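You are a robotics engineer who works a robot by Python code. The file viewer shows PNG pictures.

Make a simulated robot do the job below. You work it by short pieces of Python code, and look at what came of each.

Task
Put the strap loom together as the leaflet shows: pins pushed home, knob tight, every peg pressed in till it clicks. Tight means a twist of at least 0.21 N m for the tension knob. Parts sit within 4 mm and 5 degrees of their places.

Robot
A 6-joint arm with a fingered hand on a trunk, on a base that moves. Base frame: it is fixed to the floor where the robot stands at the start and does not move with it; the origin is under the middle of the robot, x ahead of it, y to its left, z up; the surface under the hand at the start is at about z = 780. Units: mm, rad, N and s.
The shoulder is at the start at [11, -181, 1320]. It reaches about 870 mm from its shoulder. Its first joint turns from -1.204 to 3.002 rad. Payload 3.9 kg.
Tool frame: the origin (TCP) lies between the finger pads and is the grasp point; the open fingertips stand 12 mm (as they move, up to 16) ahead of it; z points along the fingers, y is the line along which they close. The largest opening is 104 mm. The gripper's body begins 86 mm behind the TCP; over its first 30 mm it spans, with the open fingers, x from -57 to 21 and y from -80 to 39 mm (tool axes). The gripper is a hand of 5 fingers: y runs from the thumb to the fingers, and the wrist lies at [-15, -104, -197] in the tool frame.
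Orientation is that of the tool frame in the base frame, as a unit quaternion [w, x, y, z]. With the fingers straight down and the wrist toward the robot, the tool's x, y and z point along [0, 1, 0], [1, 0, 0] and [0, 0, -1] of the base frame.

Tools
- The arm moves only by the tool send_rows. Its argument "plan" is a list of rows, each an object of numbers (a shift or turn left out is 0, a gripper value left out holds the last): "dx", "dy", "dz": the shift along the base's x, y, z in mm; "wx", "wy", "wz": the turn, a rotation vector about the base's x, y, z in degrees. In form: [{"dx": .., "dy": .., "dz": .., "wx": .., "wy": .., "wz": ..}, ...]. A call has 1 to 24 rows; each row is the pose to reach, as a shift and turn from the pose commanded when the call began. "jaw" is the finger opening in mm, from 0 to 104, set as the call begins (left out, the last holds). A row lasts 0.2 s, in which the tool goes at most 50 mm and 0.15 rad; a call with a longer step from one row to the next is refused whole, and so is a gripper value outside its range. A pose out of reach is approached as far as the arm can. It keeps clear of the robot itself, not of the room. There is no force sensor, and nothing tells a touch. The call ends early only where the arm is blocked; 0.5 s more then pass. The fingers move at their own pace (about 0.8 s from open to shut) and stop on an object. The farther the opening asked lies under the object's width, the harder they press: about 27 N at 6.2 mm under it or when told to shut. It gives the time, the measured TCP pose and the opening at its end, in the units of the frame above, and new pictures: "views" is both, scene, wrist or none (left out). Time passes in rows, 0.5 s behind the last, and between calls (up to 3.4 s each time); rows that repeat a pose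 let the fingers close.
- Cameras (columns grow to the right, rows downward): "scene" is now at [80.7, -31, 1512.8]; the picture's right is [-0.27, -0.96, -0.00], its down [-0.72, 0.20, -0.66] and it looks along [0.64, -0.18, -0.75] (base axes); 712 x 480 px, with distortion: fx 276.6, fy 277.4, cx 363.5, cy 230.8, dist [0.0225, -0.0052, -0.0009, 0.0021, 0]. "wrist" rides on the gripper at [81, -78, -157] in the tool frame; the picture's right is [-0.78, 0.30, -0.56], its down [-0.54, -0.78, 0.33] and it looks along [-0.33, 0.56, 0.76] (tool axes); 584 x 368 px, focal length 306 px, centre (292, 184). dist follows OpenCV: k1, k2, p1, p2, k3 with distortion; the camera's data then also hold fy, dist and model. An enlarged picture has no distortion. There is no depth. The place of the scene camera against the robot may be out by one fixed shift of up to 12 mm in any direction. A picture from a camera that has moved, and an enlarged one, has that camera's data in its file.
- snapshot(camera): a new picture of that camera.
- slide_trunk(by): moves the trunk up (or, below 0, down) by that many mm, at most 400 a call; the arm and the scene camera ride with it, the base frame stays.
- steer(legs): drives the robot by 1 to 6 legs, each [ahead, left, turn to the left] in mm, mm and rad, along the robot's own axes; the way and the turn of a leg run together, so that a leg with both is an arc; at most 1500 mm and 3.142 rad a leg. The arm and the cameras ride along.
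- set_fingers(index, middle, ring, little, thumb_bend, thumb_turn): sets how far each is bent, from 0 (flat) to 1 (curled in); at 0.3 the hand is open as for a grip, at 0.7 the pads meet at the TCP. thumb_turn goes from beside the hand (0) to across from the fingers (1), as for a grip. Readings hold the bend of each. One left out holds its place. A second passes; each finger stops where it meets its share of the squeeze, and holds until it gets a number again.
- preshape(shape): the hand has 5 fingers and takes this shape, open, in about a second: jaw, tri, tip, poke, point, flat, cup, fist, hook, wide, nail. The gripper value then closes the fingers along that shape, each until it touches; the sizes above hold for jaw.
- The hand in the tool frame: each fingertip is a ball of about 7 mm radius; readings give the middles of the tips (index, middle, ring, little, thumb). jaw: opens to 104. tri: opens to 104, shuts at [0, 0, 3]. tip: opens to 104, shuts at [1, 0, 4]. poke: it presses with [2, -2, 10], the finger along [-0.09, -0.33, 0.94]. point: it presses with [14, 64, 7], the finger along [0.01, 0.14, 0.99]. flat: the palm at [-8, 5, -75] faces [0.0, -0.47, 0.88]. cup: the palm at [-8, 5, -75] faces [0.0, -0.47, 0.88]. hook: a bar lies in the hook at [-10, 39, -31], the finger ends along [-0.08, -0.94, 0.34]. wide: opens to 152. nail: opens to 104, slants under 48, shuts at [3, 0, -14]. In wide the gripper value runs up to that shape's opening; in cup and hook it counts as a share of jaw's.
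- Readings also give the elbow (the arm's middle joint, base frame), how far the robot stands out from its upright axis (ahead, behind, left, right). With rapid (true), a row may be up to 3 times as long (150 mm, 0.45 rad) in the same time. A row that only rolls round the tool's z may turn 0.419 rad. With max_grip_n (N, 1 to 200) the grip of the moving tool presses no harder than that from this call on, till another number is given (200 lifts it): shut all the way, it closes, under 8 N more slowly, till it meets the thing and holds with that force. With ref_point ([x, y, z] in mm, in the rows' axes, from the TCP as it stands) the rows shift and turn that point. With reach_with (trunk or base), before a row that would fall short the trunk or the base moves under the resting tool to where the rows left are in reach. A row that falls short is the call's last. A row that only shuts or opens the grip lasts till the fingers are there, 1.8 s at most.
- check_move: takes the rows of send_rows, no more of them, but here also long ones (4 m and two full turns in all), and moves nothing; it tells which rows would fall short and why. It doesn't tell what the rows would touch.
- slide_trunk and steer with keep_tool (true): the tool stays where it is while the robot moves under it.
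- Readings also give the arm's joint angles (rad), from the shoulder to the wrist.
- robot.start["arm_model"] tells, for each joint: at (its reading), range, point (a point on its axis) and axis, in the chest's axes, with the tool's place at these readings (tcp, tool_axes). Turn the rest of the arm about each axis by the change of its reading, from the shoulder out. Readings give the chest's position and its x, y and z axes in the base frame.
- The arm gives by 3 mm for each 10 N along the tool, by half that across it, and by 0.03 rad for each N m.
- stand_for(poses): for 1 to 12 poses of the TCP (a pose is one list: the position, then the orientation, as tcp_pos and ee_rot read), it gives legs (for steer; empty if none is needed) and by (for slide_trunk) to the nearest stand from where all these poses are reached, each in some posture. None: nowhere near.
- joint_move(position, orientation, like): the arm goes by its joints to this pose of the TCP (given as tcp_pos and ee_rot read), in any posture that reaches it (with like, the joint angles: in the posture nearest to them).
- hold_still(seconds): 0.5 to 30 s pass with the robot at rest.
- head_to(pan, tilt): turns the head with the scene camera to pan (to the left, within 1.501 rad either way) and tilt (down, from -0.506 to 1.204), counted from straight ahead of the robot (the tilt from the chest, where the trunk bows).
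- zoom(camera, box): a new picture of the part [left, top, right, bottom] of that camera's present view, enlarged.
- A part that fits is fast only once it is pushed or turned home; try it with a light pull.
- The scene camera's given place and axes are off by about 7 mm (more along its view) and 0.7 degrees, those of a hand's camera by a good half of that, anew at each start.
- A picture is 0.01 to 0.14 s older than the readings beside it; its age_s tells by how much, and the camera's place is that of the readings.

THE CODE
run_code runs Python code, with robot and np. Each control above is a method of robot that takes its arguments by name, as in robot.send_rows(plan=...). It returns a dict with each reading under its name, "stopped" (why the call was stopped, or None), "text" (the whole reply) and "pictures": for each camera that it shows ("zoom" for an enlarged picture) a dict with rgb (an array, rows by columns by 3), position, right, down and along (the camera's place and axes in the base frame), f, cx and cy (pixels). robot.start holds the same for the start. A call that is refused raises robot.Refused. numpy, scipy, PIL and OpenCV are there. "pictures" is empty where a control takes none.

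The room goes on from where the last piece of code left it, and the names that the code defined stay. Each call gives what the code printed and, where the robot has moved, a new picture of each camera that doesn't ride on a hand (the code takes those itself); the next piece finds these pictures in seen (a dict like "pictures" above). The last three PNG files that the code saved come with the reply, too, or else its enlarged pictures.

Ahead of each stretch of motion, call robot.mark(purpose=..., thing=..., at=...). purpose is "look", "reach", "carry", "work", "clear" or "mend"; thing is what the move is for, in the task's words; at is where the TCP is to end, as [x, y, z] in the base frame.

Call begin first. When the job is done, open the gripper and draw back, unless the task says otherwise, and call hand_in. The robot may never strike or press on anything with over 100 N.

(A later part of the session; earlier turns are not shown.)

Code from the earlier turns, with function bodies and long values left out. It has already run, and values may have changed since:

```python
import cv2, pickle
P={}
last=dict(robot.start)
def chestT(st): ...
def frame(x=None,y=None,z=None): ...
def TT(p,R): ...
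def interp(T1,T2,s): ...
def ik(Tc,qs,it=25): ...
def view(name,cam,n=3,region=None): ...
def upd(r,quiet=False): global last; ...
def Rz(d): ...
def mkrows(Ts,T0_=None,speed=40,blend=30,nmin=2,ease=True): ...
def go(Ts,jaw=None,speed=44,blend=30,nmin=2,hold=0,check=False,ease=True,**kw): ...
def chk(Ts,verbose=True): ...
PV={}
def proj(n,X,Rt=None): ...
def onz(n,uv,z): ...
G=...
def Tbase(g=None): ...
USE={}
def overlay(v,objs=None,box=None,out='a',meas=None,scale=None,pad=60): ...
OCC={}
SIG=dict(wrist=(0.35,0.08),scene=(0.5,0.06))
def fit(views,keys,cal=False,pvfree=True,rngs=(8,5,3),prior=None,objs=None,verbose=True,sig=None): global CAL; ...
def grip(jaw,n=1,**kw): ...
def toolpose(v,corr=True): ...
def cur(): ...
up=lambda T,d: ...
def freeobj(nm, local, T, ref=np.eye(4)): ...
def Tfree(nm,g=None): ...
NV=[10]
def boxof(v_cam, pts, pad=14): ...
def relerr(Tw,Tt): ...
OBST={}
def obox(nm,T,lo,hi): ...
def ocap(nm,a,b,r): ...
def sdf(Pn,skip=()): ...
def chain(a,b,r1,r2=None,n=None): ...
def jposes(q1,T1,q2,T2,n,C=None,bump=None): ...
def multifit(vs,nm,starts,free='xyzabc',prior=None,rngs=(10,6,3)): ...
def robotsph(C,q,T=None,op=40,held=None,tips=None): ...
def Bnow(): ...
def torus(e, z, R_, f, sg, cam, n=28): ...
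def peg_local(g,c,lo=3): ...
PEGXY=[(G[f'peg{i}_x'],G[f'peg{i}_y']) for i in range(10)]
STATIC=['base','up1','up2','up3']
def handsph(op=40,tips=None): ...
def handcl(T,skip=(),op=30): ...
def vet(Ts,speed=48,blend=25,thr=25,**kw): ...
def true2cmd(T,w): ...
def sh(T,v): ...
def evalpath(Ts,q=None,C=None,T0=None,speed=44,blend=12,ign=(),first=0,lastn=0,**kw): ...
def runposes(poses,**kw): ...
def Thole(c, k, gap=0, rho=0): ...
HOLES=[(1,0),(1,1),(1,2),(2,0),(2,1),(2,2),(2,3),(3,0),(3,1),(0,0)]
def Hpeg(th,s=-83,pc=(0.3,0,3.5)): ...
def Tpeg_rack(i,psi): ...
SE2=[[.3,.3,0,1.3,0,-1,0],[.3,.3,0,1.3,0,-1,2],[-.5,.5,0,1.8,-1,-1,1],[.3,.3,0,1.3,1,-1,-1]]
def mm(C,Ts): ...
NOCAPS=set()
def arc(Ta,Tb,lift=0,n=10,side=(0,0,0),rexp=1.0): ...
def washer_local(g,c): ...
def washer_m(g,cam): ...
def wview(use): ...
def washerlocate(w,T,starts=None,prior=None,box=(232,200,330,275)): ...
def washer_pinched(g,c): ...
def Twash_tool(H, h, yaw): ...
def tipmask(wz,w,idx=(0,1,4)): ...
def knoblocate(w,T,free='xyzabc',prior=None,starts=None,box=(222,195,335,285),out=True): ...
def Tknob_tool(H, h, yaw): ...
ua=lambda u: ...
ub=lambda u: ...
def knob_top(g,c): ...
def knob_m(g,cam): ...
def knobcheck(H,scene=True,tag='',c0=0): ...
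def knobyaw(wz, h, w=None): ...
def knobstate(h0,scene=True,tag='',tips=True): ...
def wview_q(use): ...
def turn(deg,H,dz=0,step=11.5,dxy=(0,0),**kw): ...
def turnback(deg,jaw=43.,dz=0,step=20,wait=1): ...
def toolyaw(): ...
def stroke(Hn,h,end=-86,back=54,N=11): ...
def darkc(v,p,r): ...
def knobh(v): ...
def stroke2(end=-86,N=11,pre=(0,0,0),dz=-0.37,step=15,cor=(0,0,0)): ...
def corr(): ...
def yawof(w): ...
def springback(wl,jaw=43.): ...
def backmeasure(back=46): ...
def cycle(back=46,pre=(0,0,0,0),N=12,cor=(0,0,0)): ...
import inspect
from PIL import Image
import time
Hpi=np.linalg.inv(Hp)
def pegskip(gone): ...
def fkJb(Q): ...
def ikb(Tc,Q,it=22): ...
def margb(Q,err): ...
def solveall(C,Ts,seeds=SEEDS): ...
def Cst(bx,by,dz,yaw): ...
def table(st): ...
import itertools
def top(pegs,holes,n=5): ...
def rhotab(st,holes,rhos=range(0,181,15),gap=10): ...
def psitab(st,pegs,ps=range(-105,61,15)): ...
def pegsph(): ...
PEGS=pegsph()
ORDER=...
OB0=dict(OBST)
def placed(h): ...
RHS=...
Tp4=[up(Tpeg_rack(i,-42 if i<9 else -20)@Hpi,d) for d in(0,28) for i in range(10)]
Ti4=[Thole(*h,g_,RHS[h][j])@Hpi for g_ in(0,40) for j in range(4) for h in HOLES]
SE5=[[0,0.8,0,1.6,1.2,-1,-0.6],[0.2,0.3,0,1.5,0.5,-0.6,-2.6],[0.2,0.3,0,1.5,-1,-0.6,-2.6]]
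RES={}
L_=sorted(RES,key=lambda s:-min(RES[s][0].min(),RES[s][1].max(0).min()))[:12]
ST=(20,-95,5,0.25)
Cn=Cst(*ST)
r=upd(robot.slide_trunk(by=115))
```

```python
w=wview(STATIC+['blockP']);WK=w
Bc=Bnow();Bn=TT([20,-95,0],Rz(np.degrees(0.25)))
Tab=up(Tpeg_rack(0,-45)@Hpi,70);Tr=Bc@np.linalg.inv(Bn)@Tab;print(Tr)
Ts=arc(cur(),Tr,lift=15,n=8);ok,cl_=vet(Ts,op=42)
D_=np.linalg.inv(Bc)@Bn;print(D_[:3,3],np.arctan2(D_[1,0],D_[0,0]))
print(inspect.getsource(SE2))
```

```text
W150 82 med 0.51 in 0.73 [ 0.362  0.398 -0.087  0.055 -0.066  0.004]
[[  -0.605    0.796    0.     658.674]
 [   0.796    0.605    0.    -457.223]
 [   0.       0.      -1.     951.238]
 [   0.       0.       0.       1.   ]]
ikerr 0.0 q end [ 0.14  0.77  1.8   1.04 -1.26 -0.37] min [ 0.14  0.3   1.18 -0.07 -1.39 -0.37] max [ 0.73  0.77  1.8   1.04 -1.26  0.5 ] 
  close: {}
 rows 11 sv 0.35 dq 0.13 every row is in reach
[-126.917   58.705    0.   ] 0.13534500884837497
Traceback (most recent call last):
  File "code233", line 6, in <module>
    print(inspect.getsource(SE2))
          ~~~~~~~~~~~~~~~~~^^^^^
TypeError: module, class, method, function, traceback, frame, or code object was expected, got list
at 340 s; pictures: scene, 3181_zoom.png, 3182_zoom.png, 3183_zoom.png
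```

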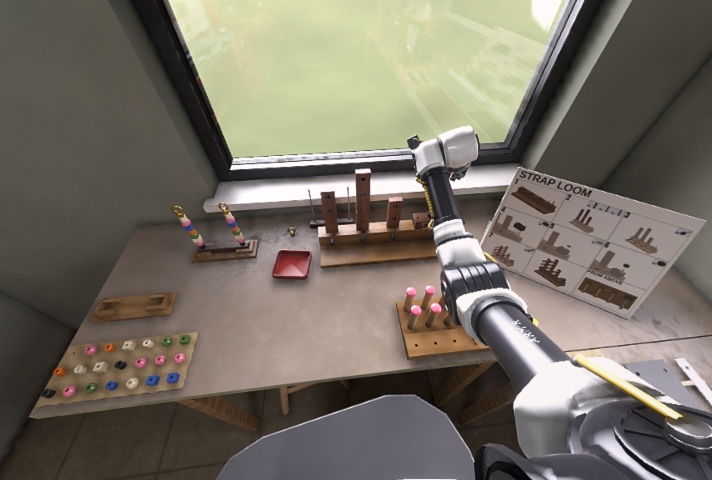

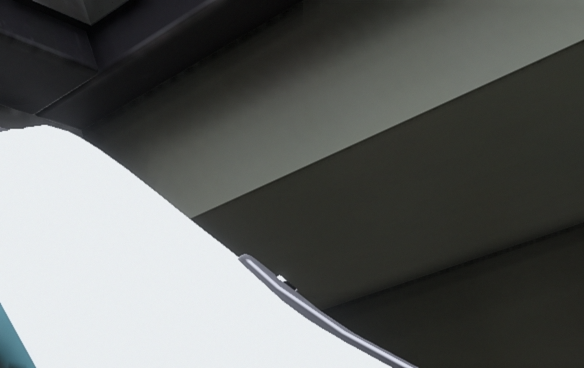

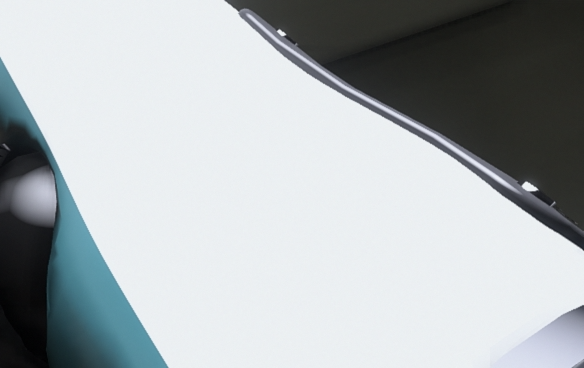

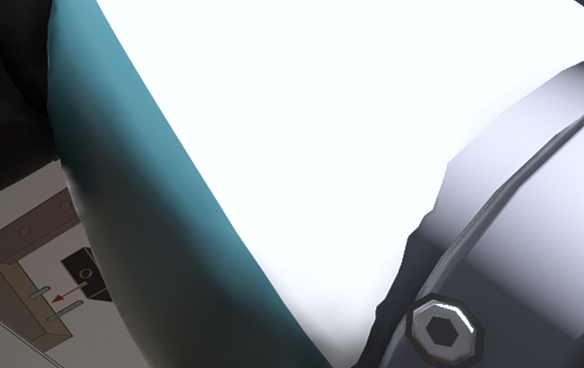

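```python
robot.mark(purpose='reach',thing='peg',at=[564,-342,881])
go(Ts,jaw=40,speed=48,blend=25)
th=0.1353;d=Rz(np.degrees(-th/2))@D_[:3,3]*(th/2)/np.sin(th/2)
r=upd(robot.steer(legs=[[float(d[0]),float(d[1]),th]]));print(last['robot x, y, heading'],last['chest position'],cur())
```

```text
t 343.9 tcp [659.6, -455.6, 953.0] rot [0.0, 0.445, 0.895, 0.0] open 39.3 q [0.155, 0.749, 0.0, 1.808, 1.011, -1.288, -0.36] stopped None
  off target [1.47 1.56 1.7 ] [ 0.   -0.11 -0.2 ]
t 345.7 tcp [564.0, -340.5, 954.1] rot [0.001, 0.383, 0.924, -0.001] open 39.3 q [0.154, 0.749, 0.0, 1.81, 1.009, -1.288, -0.36] stopped None
[19.3, -92.9, 0.254] [-10.1, -104.5, 1323.5] [[  -0.707    0.707    0.002  563.419]
 [   0.707    0.707   -0.003 -340.169]
 [  -0.003   -0.001   -1.     954.057]
 [   0.       0.       0.       1.   ]]
at 346 s; pictures: scene
```

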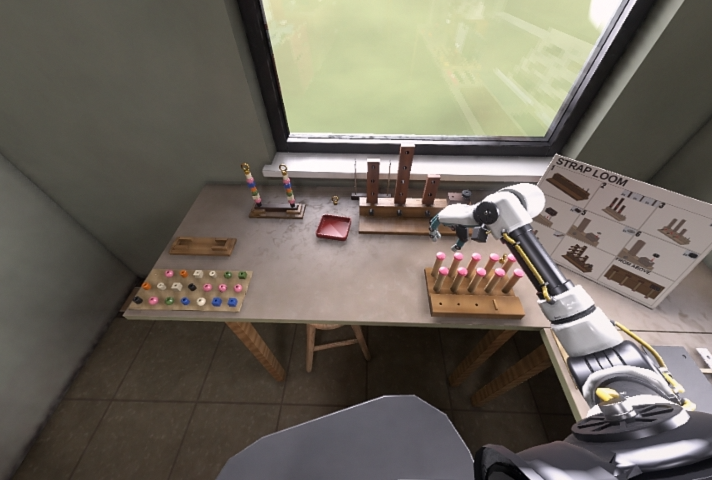

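```python
INRACK=list(range(10))
PEGN=lambda:[f'peg{i}' for i in INRACK]
w=wview(PEGN()+STATIC);overlay(w,out='a')
NV[0]+=1;s_=f'S{NV[0]}';view(s_,'scene',6,(345,135,545,320));USE[s_]=PEGN()+STATIC+['blockP'];fit([s_],[],rngs=(10,6,4,3));overlay(s_,out='b')
print(toolpose(w)[:3,3]-cur()[:3,3],SIG)
```

```text
W151 599 med 0.43 in 0.85 [ 0.272 -0.294 -0.864 -0.04  -0.042 -0.048]
a box (361, 0, 1718, 1105) scale 0.905

  S152 1288 med 0.33 in 0.86 [ 0.765 -0.307 -0.208 -0.075  0.025 -0.016]
b box (22, 0, 1124, 1006) scale 0.994
[ 0.337 -0.41  -0.816] {'wrist': (0.35, 0.08), 'scene': (0.5, 0.06)}
at 346 s; pictures: a.png, b.png
```

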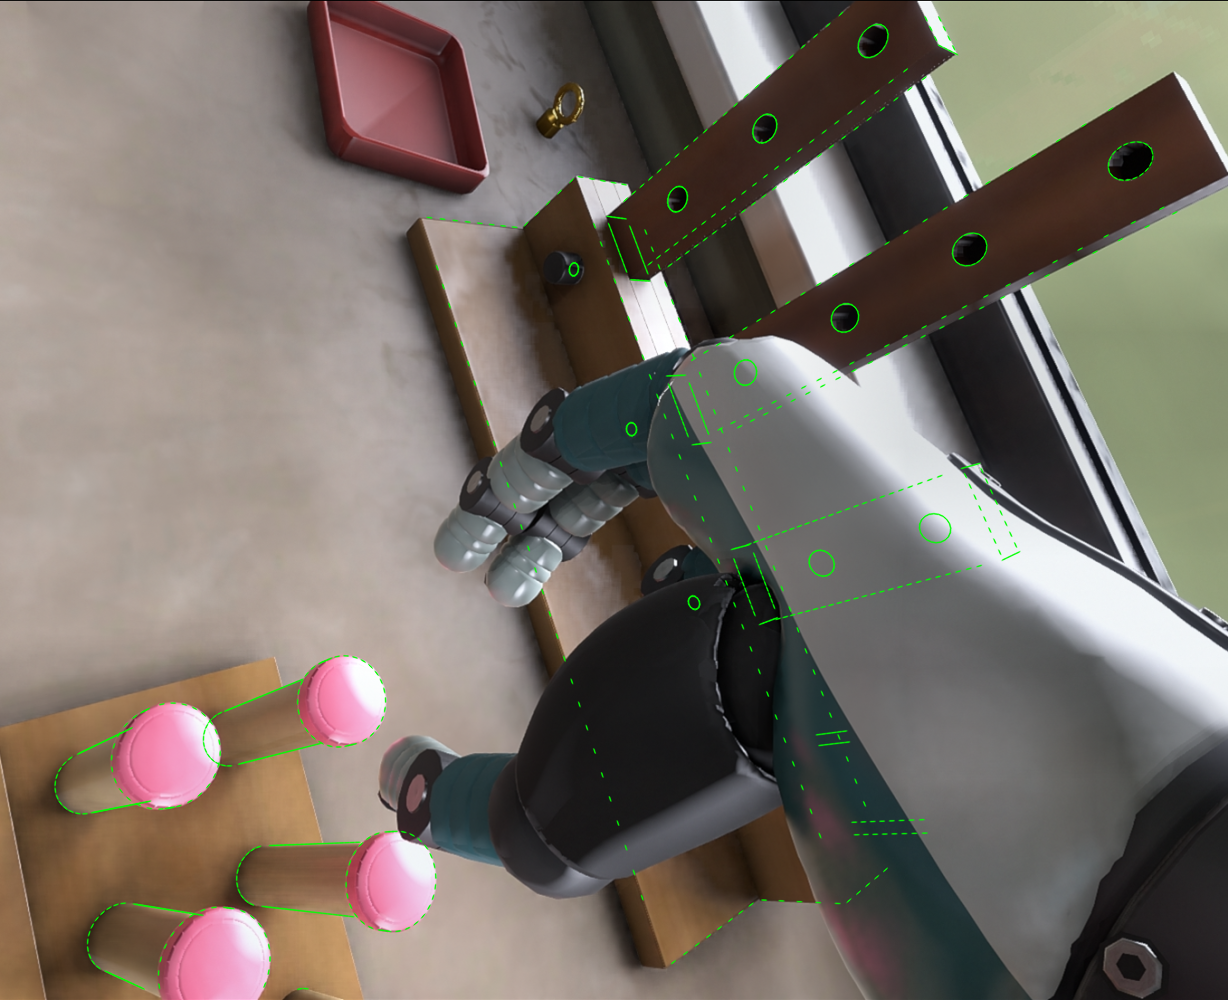

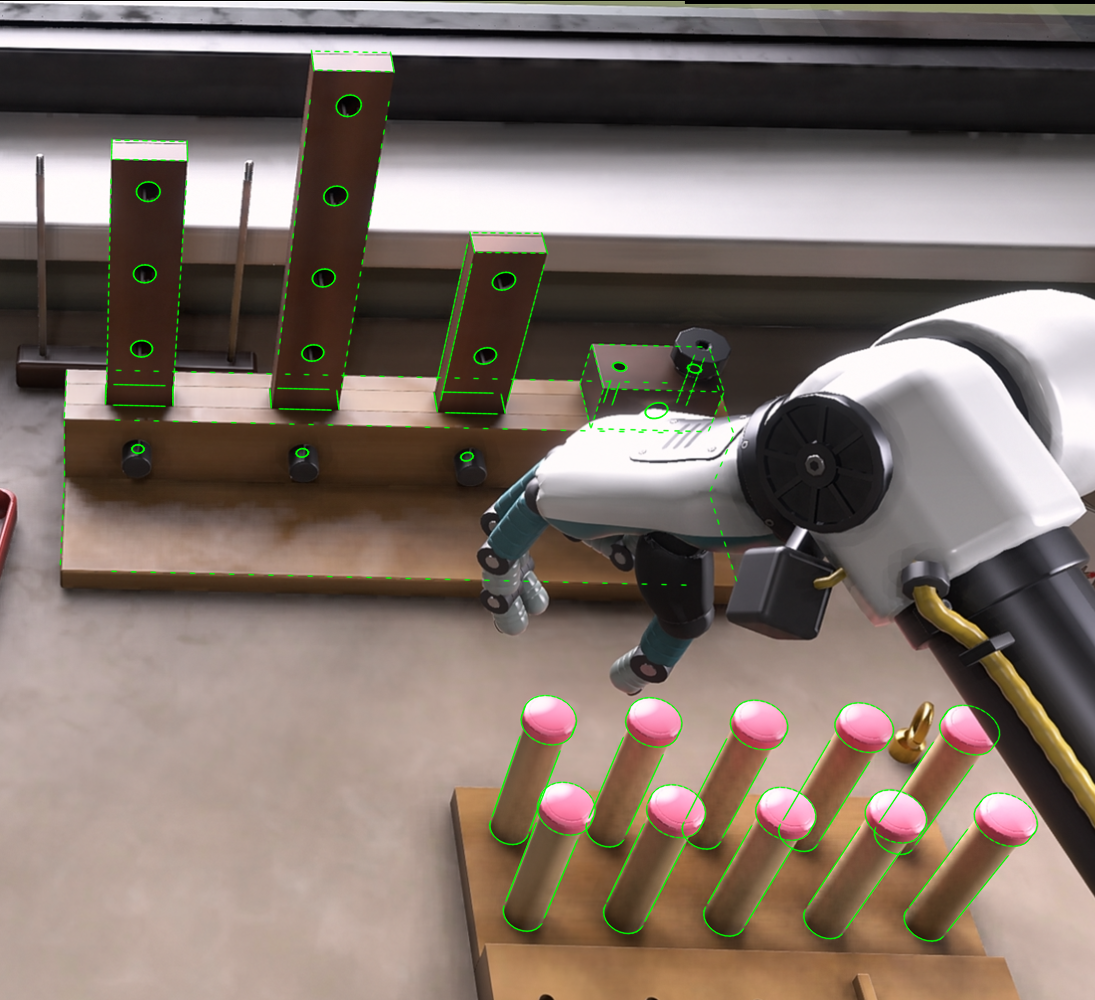

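```python
pe=onz(s_,(22+905/0.994,752/0.994),785);print(pe);ocap('eye',[pe[0],pe[1],785],[pe[0],pe[1],815],13)
ks=[f'up{c}_{x}' for c in(1,2,3) for x in 'xyzab'];g_old={k:G[k] for k in ks}
fit([w,s_],ks,rngs=(4,3),prior={k:(G[k],0.25) for k in ks});print({k:round(G[k]-g_old[k],2) for k in ks})
Hp=Hpeg(0,pc=(-0.3,1.0,3.5));Hpi=np.linalg.inv(Hp)
Tg=true2cmd(Tpeg_rack(0,-45)@Hpi,w);print(Tg[:3,3]-cur()[:3,3])
robot.mark(purpose='reach',thing='peg',at=[float(v) for v in Tg[:3,3].round()])
go([up(Tg,32),Tg],speed=30,blend=10)
w=wview(PEGN()+STATIC);Hn=np.linalg.inv(toolpose(w))@Tpeg_rack(0,-45);print((Hn@[0,0,-83,1])[:3],Hp@[0,0,-83,1],last['fingertips']);overlay(w,out='a')
```

```text
[ 613.853 -573.463  785.   ]
up1_x=-0.60(0.14) up1_y=-0.02(0.11) up1_z=-0.35(0.21) up1_a=0.07(0.23) up1_b=-0.11(0.09) up2_x=-0.56(0.14) up2_y=-0.02(0.09) up2_z=-0.10(0.21) up2_a=0.02(0.22) up2_b=-0.06(0.08) up3_x=0.06(0.22) up3_y=0.19(0.11) up3_z=-0.41(0.23) up3_a=0.93(0.23) up3_b=-0.12(0.13)
  W151 599 med 0.38 in 0.85 [ 0.267 -0.362 -0.833 -0.016 -0.035 -0.045]
  S152 1287 med 0.28 in 0.86 [ 0.687 -0.429 -0.195 -0.067  0.021  0.   ]
{'up1_x': 0.03, 'up1_y': 0.13, 'up1_z': 0.05, 'up1_a': -0.04, 'up1_b': -0.03, 'up2_x': 0.07, 'up2_y': -0.11, 'up2_z': -0.07, 'up2_a': 0.1, 'up2_b': -0.04, 'up3_x': -0.0, 'up3_y': 0.14, 'up3_z': -0.04, 'up3_a': -0.02, 'up3_b': 0.07}
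[ -0.656  -1.93  -72.024]
t 346.9 tcp [563.4, -342.4, 880.8] rot [0.0, 0.383, 0.924, -0.001] open 39.3 q [0.127, 0.634, 0.0, 1.656, 0.942, -1.192, -0.511] stopped None
  off target [ 0.76 -1.15 -2.84] [-0.14 -0.1   0.03]

  W153 564 med 0.41 in 0.85 [-0.119 -0.003  0.259  0.085 -0.026 -0.048]
[0.11  1.111 1.175] [-0.601  0.919  2.938  1.   ] [[8.9, 27.0, 4.4], [-9.0, 26.7, 3.8], [-24.7, -7.5, -54.9], [-35.5, -7.9, -60.9], [0.5, -28.3, 2.9]]
a box (415, 0, 1753, 1105) scale 0.905
at 347 s; pictures: scene, a.png
```

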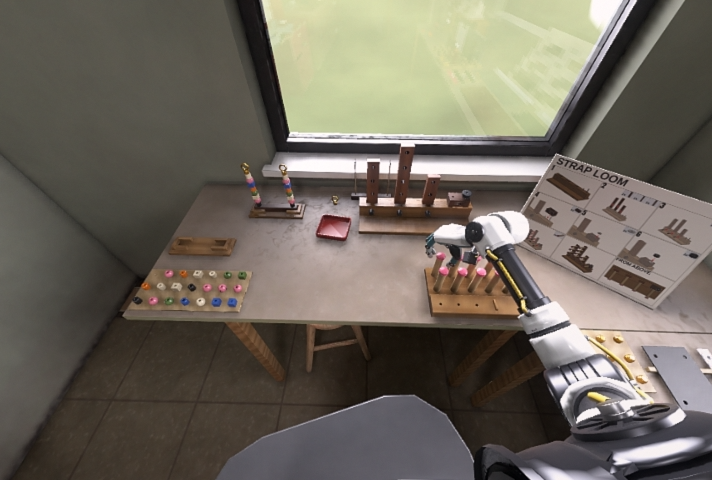

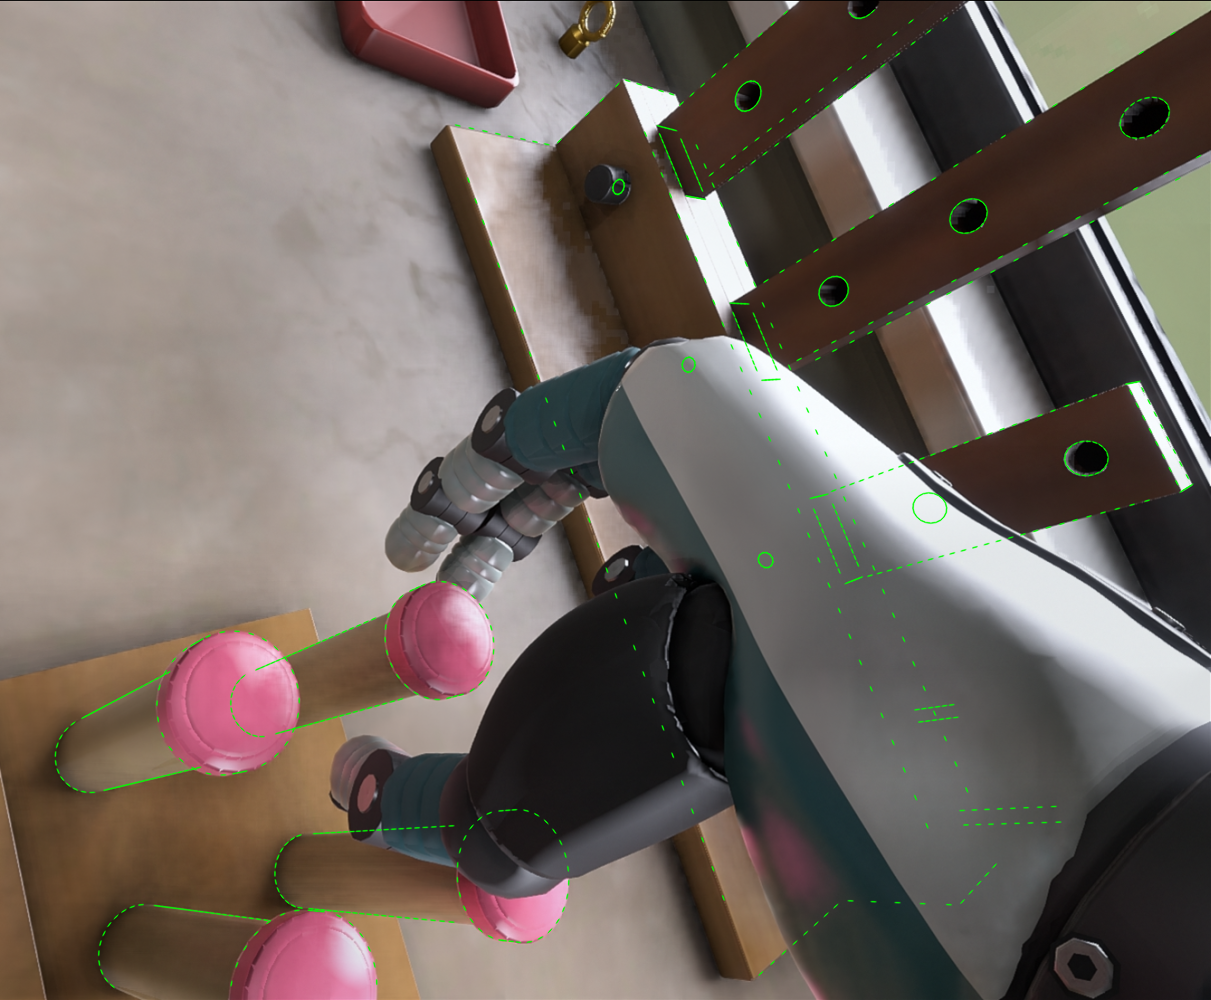

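```python
r=grip(0.,max_grip_n=27)
def pegview(tag=''):
    w=wview_q([p for p in PEGN()]+STATIC);return w
INRACK.remove(0);PEGXY_all=list(PEGXY)
w=wview_q(PEGN()+STATIC);wz=w+'z';view(wz,'wrist',6,(175,185,300,285));PV[wz]=PV[w].copy();tipmask(wz,w)
nm='f'+wz;ks=freeobj(nm,peg_local,Tpeg_rack(0,-45));USE[wz]=[nm];OCC[wz]=[(np.array([x,y,800.]),np.array([x,y,888.]),14) for x,y in [PEGXY[i] for i in INRACK]]
fit([wz],ks[:2]+ks[3:5],rngs=(8,5,3),pvfree=False,prior={ks[0]:(0,.3),ks[1]:(0,.3)});overlay(wz,out='a',pad=80)
Hn=np.linalg.inv(toolpose(w))@Tfree(nm);print(Hn,(Hn@[0,0,-83,1])[:3])
```

```text
t 348.5 tcp [563.8, -342.9, 881.5] rot [0.0, 0.383, 0.924, -0.001] open 13.9 q [0.129, 0.634, 0.0, 1.656, 0.942, -1.194, -0.511] stopped None
[[9.5, 12.9, 3.9], [-8.2, 10.7, 2.6], [-24.7, -7.5, -54.9], [-37.6, -8.3, -62.0], [0.2, -16.1, 1.5]] [0.65, 0.67, 0.95, 0.96, 0.63, 1.0]
fW154z_x=-0.33(0.21) fW154z_y=-0.46(0.21) fW154z_a=-0.19(0.13) fW154z_b=-0.65(0.14)
  W154z 31 med 0.21 in 0.97 [-0.12  -0.022 -0.477  0.049 -0.01   0.07 ]
a box (204, 102, 751, 601) scale 2.004
[[ 1.     0.    -0.01   0.118]
 [-0.     1.     0.003  0.032]
 [ 0.01  -0.003  1.    84.868]
 [ 0.     0.     0.     1.   ]] [ 0.937 -0.241  1.872]
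at 348 s; pictures: scene, a.png
```

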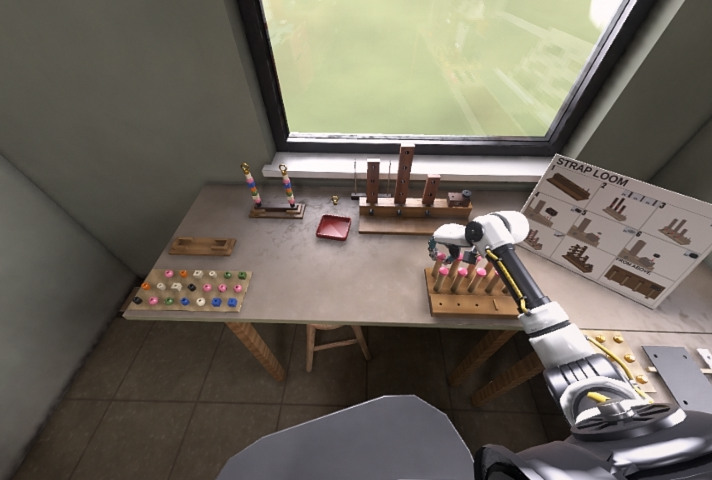

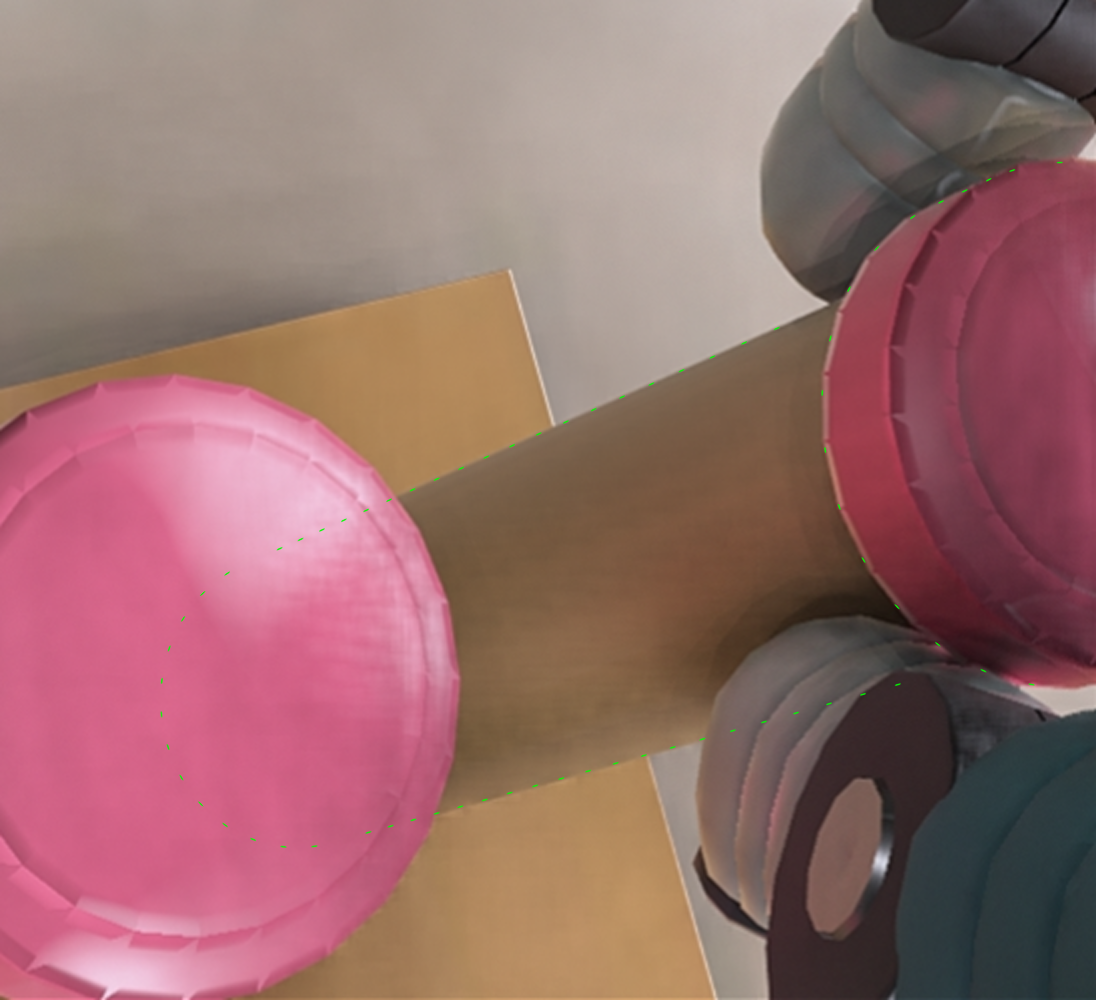

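```python
def clear_b(Ts,Q,C,op,held=None,ign=()):
    # least clearance along a path, with the pair that gives it
    H=handsph(op);pts=[];tag=[]
    for i,(T,q) in enumerate(zip(Ts,Q)):
        for part,Sx in robotsph(C,q,T,op,held).items(): pts.append(Sx);tag+=[(part,i)]*len(Sx)
    pts=np.concatenate(pts);best=(99,None)
    lo=pts[:,:3].min(0)-80;hi=pts[:,:3].max(0)+80
    for nm,d in sdf(pts[:,:3],ign).items():
        d=d-pts[:,3];j=d.argmin()
        if d[j]<best[0]: best=(round(float(d[j]),1),(nm,)+tag[j])
    return best
def trackq(Ts,q,C):
    Ci=np.linalg.inv(C);out=[];we=0
    for T in Ts: q,e=ik(Ci@T,q,40);out.append(q);we=max(we,e)
    Q=np.array(out);return Q,we,margb(Q,np.zeros(len(Q)))[0].min()
def swing(Ta,qa,Tb,qb,C,lift,side,fwd,n=14,mode='j'):
    ss=np.linspace(0,1,n+1)[1:]
    base=[p[0] for p in jposes(qa,Ta,qb,Tb,n,C=C)] if mode=='j' else [interp(Ta,Tb,s) for s in ss]
    return [sh(T,np.array([fwd,side,lift])*4*s*(1-s)) for T,s in zip(base,ss)]
def bestswing(pre,Tb,seed,post,op,held,T0_=None,q=None,C=None,first=0,lastn=0,want=18,lifts=(0,20,40,60),sides=(-25,0,25),fwds=(-30,0,30),blend=14,verbose=True):
    C=chestT(last) if C is None else C;T0_=cur() if T0_ is None else T0_;q=np.array(last['joint angles']) if q is None else q
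    qa=trackq([T0_]+pre,q,C)[0][-1];qb,e=ik(np.linalg.inv(C)@Tb,seed,80);assert e<1,(qb,e);Ta=([T0_]+pre)[-1];out=[]
    for mode in 'jc':
      for l in lifts:
        for s_ in sides:
            for f in fwds:
                Ts=pre+swing(Ta,qa,Tb,qb,C,l,s_,f,mode=mode)+post;ps=mkrows(Ts,T0_,speed=46,blend=blend)
                Q,we,m=trackq(ps,q,C)
                if we>1 or m<0.06: continue
                n=len(ps);c=clear_b(ps[first:n-lastn],Q[first:n-lastn],C,op,held);dq=np.abs(np.diff(Q,axis=0)).max()
                cost=n+1.5*max(0,want-c[0])+60*max(0,0.16-m)+20*max(0,dq-0.25)+0.012*(abs(l)+abs(s_)+abs(f))
                out.append((cost,Ts,dict(mode=mode,lift=l,side=s_,fwd=f,n=n,cl=c,m=round(m,2),dq=round(dq,2)),Q[-1]))
    out.sort(key=lambda o:o[0])
    if verbose: print(out[0][2])
    return out[0]
QINS=[0.2,0.3,0,1.5,0.5,-0.6,-2.6];QPICK=[0,0.8,0,1.6,1.2,-1,-0.6]
HP=Hn.copy();OBST.pop('peg0');OBST.pop('cap0')
rhotab((19.3,-92.9,5,0.254),[(1,0),(1,1),(1,2)],range(120,171,5),20)
t0=time.time();Tpre=Thole(1,0,36,142)@np.linalg.inv(HP)
b=bestswing([up(cur(),26)],Tpre,QINS,[],14,PEGS,first=3,lastn=0);print(time.time()-t0)
for T in b[1]: print(T[:3,3].round(0),T[:3,2].round(2))
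```

```text
(19.3, -92.9, 5, 0.254) rho [120, 125, 130, 135, 140, 145, 150, 155, 160, 165, 170]
(1, 0) 10  +0 -26, 11  +1 -26, 13  +3 -26, 15  +4 -27, 17  +5 -27, 20  +7 -27, 16  +8 -28, 10 +10 -29,  3 +12 -30,      .           .     
(1, 1)  9  +0 -26, 11  +1 -26, 13  +2 -26, 15  +3 -26, 17  +4 -26, 19  +5 -26, 21  +6 -26, 23  +7 -26, 22  +9 -26, 19 +10 -27, 17 +12 -27,
(1, 2)  9  +0 -26, 11  +1 -25, 13  +2 -25, 15  +2 -25, 17  +3 -25, 19  +4 -24, 21  +5 -24, 23  +6 -24, 25  +7 -24, 26  +8 -24, 23  +9 -24,
{'mode': 'c', 'lift': 0, 'side': 0, 'fwd': 0, 'n': 17, 'cl': (18.4, ('post1', 'held', 13)), 'm': np.float64(0.16), 'dq': np.float64(0.2)}
4.885582447052002
[ 564. -343.  907.] [ 0. -0. -1.]
[ 575. -330.  906.] [ 0.09 -0.08 -0.99]
[ 586. -316.  904.] [ 0.19 -0.15 -0.97]
[ 596. -303.  903.] [ 0.28 -0.21 -0.94]
[ 607. -289.  902.] [ 0.38 -0.26 -0.89]
[ 618. -276.  901.] [ 0.48 -0.3  -0.83]
[ 628. -262.  900.] [ 0.57 -0.32 -0.76]
[ 639. -249.  899.] [ 0.66 -0.33 -0.68]
[ 650. -235.  898.] [ 0.74 -0.33 -0.59]
[ 661. -222.  897.] [ 0.81 -0.32 -0.49]
[ 671. -208.  896.] [ 0.87 -0.29 -0.4 ]
[ 682. -195.  895.] [ 0.92 -0.25 -0.3 ]
[ 693. -181.  894.] [ 0.96 -0.2  -0.2 ]
[ 703. -168.  893.] [ 0.99 -0.13 -0.1 ]
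[ 714. -154.  892.] [ 1.   -0.06 -0.  ]
at 348 s; pictures: none, as the robot has not moved
```

```python
def carryrows(Ts):
    Tc=cur();return [up(Tc,8),up(Tc,21)]+mkrows(Ts,up(Tc,21),speed=47,blend=14)
def okrows(ps):
    k=int(np.ceil(len(ps)/24));t=chk(ps[::-1][::k][::-1],False)
    if not t.startswith('every'): print(t)
    return t.startswith('every')
ps=carryrows(b[1])
if okrows(ps):
    robot.mark(purpose='carry',thing='peg',at=[float(v) for v in (Thole(1,0,0,142)@np.linalg.inv(HP))[:3,3].round()])
    runposes(ps)
    w=wview(STATIC);nm='f'+w;ks=freeobj(nm,peg_local,toolpose(w)@HP);USE[w]=STATIC+[nm];overlay(w,out='a')
    NV[0]+=1;s_=f'S{NV[0]}';view(s_,'scene',6,(335,135,455,245));USE[s_]=STATIC;fit([s_],[],rngs=(6,4,3));USE[s_]=STATIC+[nm];overlay(s_,out='b');print(last['fingertips'])
```

```text
t 353.4 tcp [714.0, -153.5, 892.4] rot [0.659, -0.209, 0.678, -0.25] open 10.9 q [0.323, 0.002, 0.0, 1.278, 0.471, -0.464, -2.635] stopped None
  off target [ 1.05 -0.4  -0.09] [ 0.04  0.13 -0.24]

  W155 164 med 0.51 in 0.77 [-0.115 -0.053 -0.666  0.028  0.065 -0.001]
a box (20, 309, 1013, 1105) scale 1.256

  S156 544 med 0.19 in 0.87 [ 0.221 -0.364 -0.126 -0.04  -0.015 -0.015]
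b box (84, 0, 718, 647) scale 1.546
[[7.6, 15.1, 4.0], [-9.8, 6.4, 2.1], [-24.5, -5.1, -65.2], [-37.1, -4.9, -71.0], [0.1, -11.6, 2.2]]
at 353 s; pictures: scene, a.png, b.png
```

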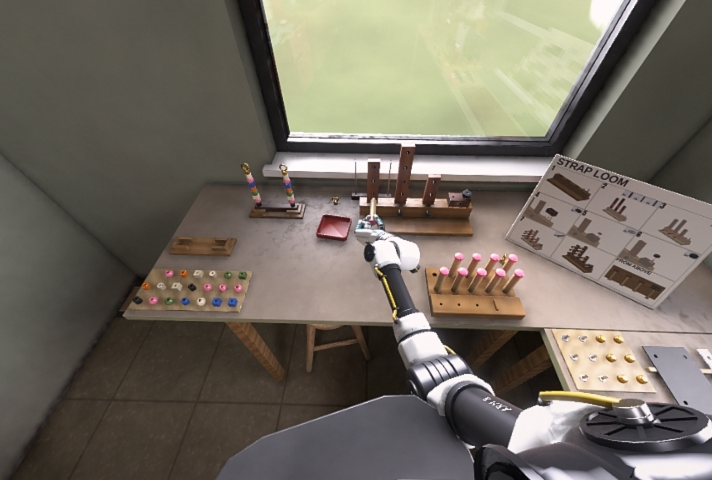

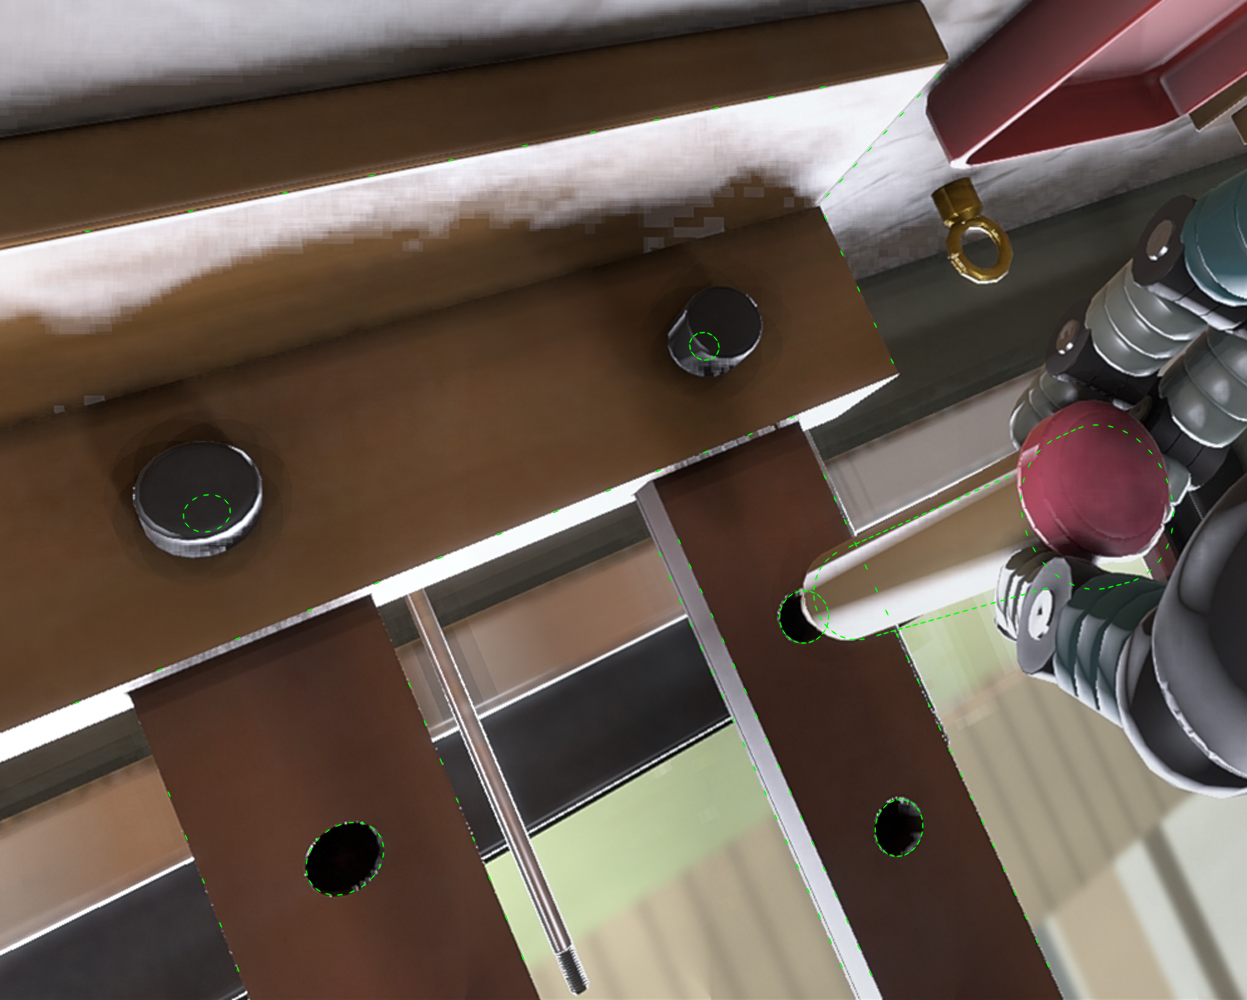

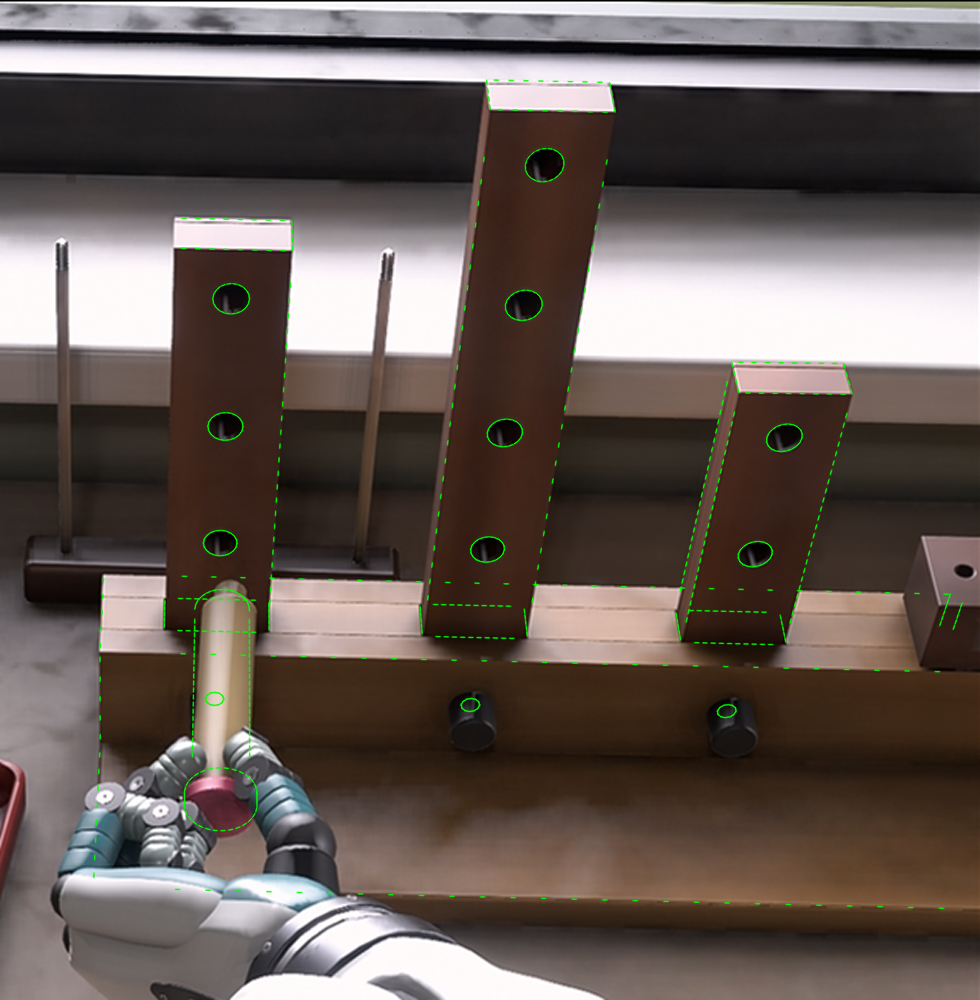

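```python
tipmask(w,w);tipmask(s_,w);USE[w]=[nm];USE[s_]=[nm]
sts=[[0,0,0,0,0,0],[2,3,0,2,-2,0],[1,0,0,2,-2,0],[0,-1,0,3,-1,0],[3,1,0,1,-1,0],[-1,-1,0,3,-3,0]]
print(multifit([w,s_],nm,sts,'xyzab',prior={'z':1.5}))
USE[w]=STATIC+[nm];USE[s_]=STATIC+[nm];fit([w,s_],ks[:5],rngs=(4,3),prior={ks[2]:(0,1.5)})
Hn=np.linalg.inv(toolpose(w))@Tfree(nm);print(Hn,(Hn@[0,0,-83,1])[:3]);relerr(Tfree(nm),Thole(1,0,36,142))
overlay(w,[nm],out='a',pad=50);overlay(s_,[nm],out='b',pad=50)
u=proj(s_,Tfree(nm)[:3,3]);c=P[s_]['rgb'][int(u[1])-50:int(u[1])+40,int(u[0])-45:int(u[0])+45].astype(float)
Image.fromarray(cv2.resize(np.clip((c/255)**0.7*280,0,255).astype(np.uint8),None,fx=10,fy=10,interpolation=cv2.INTER_CUBIC)).save('c.png')
```

```text
(np.float64(102.74996523575328), [2.52705005775899, -1.46079163908525, -0.44305833950722145, 2.6354483868256797, 0.20983271279043514, 0.0])
fW155_x=2.53(0.13) fW155_y=-1.45(0.12) fW155_z=-0.45(0.20) fW155_a=2.61(0.13) fW155_b=0.20(0.13)
  W155 225 med 0.47 in 0.76 [-0.05  -0.035 -0.662  0.03   0.065 -0.001]
  S156 618 med 0.18 in 0.88 [ 0.2   -0.365 -0.107 -0.043 -0.013 -0.012]
[[ 1.    -0.    -0.006  2.669]
 [-0.     0.999 -0.042 -1.436]
 [ 0.006  0.042  0.999 84.384]
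 [ 0.     0.     0.     1.   ]] [3.195 2.068 1.46 ]
error in base axes [ 0.5  -3.47 -2.2 ] deg [ 0.05 -1.27 -2.43]
a box (608, 578, 999, 867) scale 3.460
b box (150, 333, 299, 591) scale 3.876
at 353 s; pictures: a.png, b.png, c.png
```

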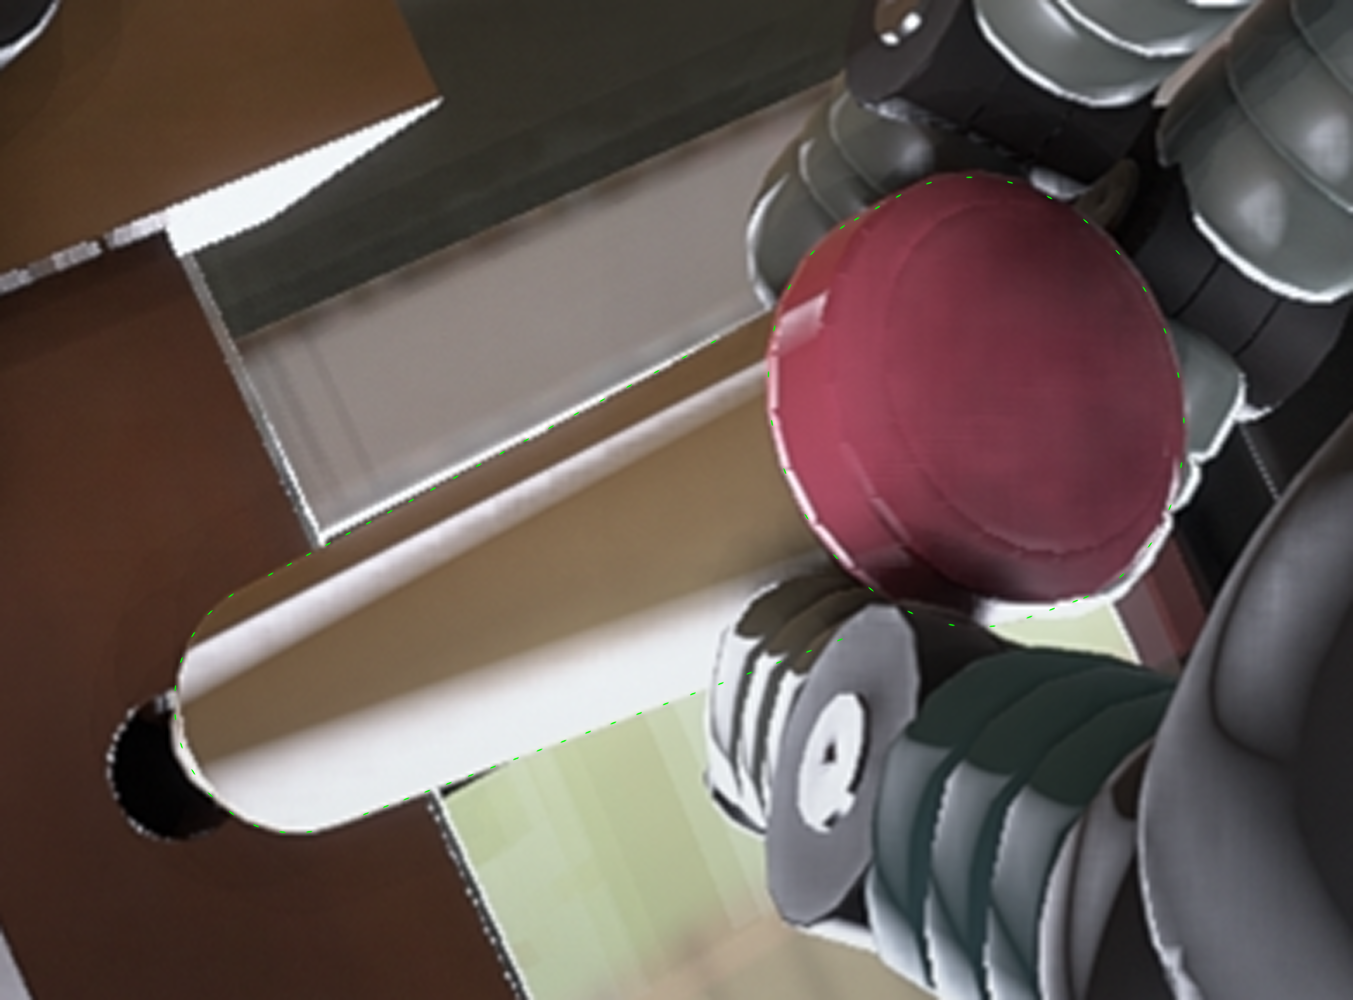

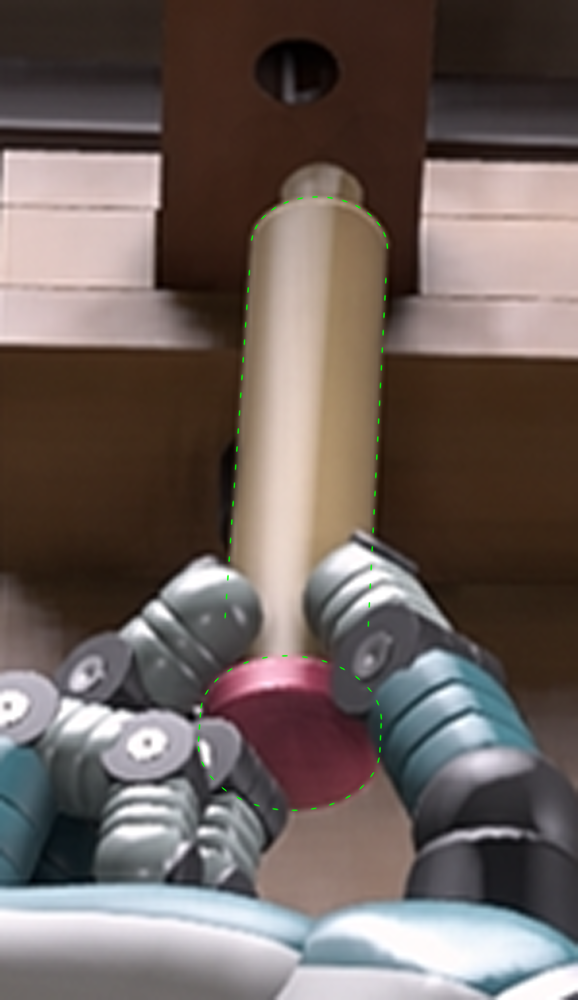

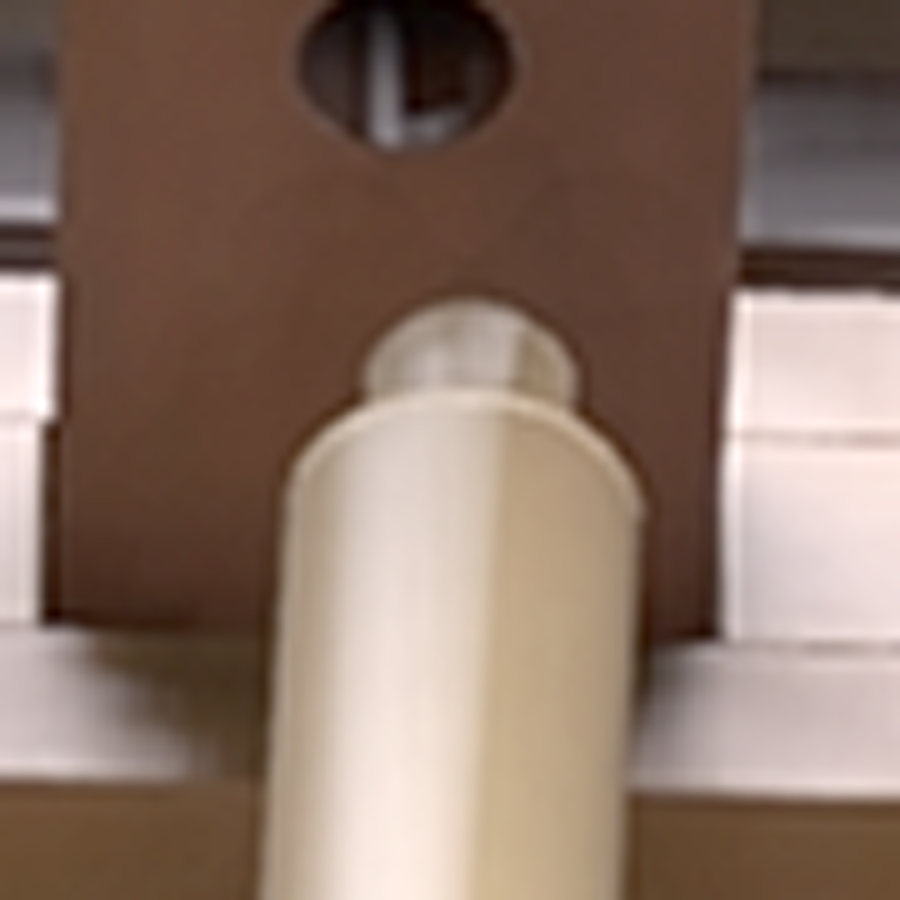

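```python
def peg2_local(g,c):
    e=peg_local(g,c);torus(e,g['etL'],g['etr'],0.8,-1,c);return e
def alignT(h,gap,Tw):
    # peg frame on the hole's axis, with the roll that the peg has now
    Th=Thole(*h,gap,0) if h[0] else Tblockhole(gap);return TT(Th[:3,3],frame(x=Tw[:3,0]-Th[:3,2]*(Tw[:3,0]@Th[:3,2]),z=Th[:3,2]))
def pegmove(h,gap,Tw): return alignT(h,gap,Tw)@np.linalg.inv(Tw)@cur()
def pegerr(h,Tw,tag=''):
    Th=alignT(h,0,Tw);B=Tbase()[:3,:3];tip=(Tw@[0,0,13,1])[:3];z=Th[:3,2];d=tip-Th[:3,3];lat=d-z*(d@z);gap=-(Tw[:3,3]-Th[:3,3])@z
    r=np.degrees(B.T@np.cross(z,Tw[:3,2]));print(tag,'gap %.2f tip off (left, up) %.2f %.2f tilt (down, left) %.2f %.2f'%(gap,*(B.T@lat)[1:],*r[1:]));return gap,(B.T@lat)[1:],r[1:]
def pegloc(h,H,zp=1.0,show_=True,starts=None,scene=True,tag=''):
    w=wview_q(STATIC+(['blockP'] if h[0] in(0,3) else []));nm='f'+w;ks=freeobj(nm,peg_local,toolpose(w)@H);st=list(USE[w]);tipmask(w,w);USE[w]=[nm];vs=[w];OCC[w]=placedcaps()
    if scene:
        Tw=Tfree(nm);s_=f'S{NV[0]}';pts=np.array([(Tw@[0,0,z,1])[:3] for z in(-100,40)]+[Thole(c,k)[:3,3] for c,k in[(1,2),(2,3),(3,0)]]+[(Tbase()@[-40,y,-60,1])[:3] for y in(-60,190)])
        view(s_,'scene',6,boxof('scene',pts,8));USE[s_]=STATIC;OCC[s_]=placedcaps();fit([s_],[],rngs=(6,4,3),verbose=False);tipmask(s_,w);NOCAPS.discard(s_);USE[s_]=[nm];vs.append(s_)
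    b=multifit(vs,nm,starts or [[0]*6],'xyzab',prior={'z':zp},rngs=(7,4,3));USE[w]=st+[nm]
    if scene: USE[s_]=STATIC+[nm]
    fit(vs,ks[:5],rngs=(3,),prior={ks[2]:(0,zp)},verbose=False);Tw=Tfree(nm);Hn=np.linalg.inv(toolpose(w))@Tw
    print('score %.0f'%b[0],'in hand',(Hn@[0,0,-83,1])[:3].round(2),np.degrees(Hn[:2,2]).round(2),'tips',np.array(last['fingertips'])[[0,1,4]].tolist());e=pegerr(h,Tw,tag)
    if show_:
        overlay(w,[nm],out='a',pad=50,scale=2.4)
        if scene: overlay(s_,[nm],out='b',pad=50,scale=2.6)
    PL.update(w=w,s=s_ if scene else None,T=Tw,H=Hn,e=e);return Tw,Hn
PL={};PLACED=[]
def placedcaps(): return [((Thole(*h)@[0,0,-3,1])[:3],(Thole(*h)@[0,0,-96,1])[:3],12.5) for h in PLACED]
h=(1,0);Tw=Tfree(nm);go(pegmove(h,18,Tw),speed=14)
Tw,HP=pegloc(h,Hn)
```

```text
t 354.3 tcp [731.4, -153.0, 896.3] rot [0.656, -0.225, 0.682, -0.233] open 9.8 q [0.386, 0.037, 0.0, 1.232, 0.567, -0.525, -2.697] stopped None
  off target [-0.25  1.5   0.22] [0.09 0.18 0.12]
score 56 in hand [3.36 1.24 1.19] [-0.04 -3.04] tips [[10.0, 14.2, 3.2], [-8.8, 7.0, 3.2], [-1.9, -12.0, 2.6]]
 gap 18.63 tip off (left, up) -1.00 1.48 tilt (down, left) 0.01 -0.62
a box (603, 581, 998, 872) scale 2.400
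b box (36, 247, 183, 501) scale 2.600
at 354 s; pictures: scene, a.png, b.png
```

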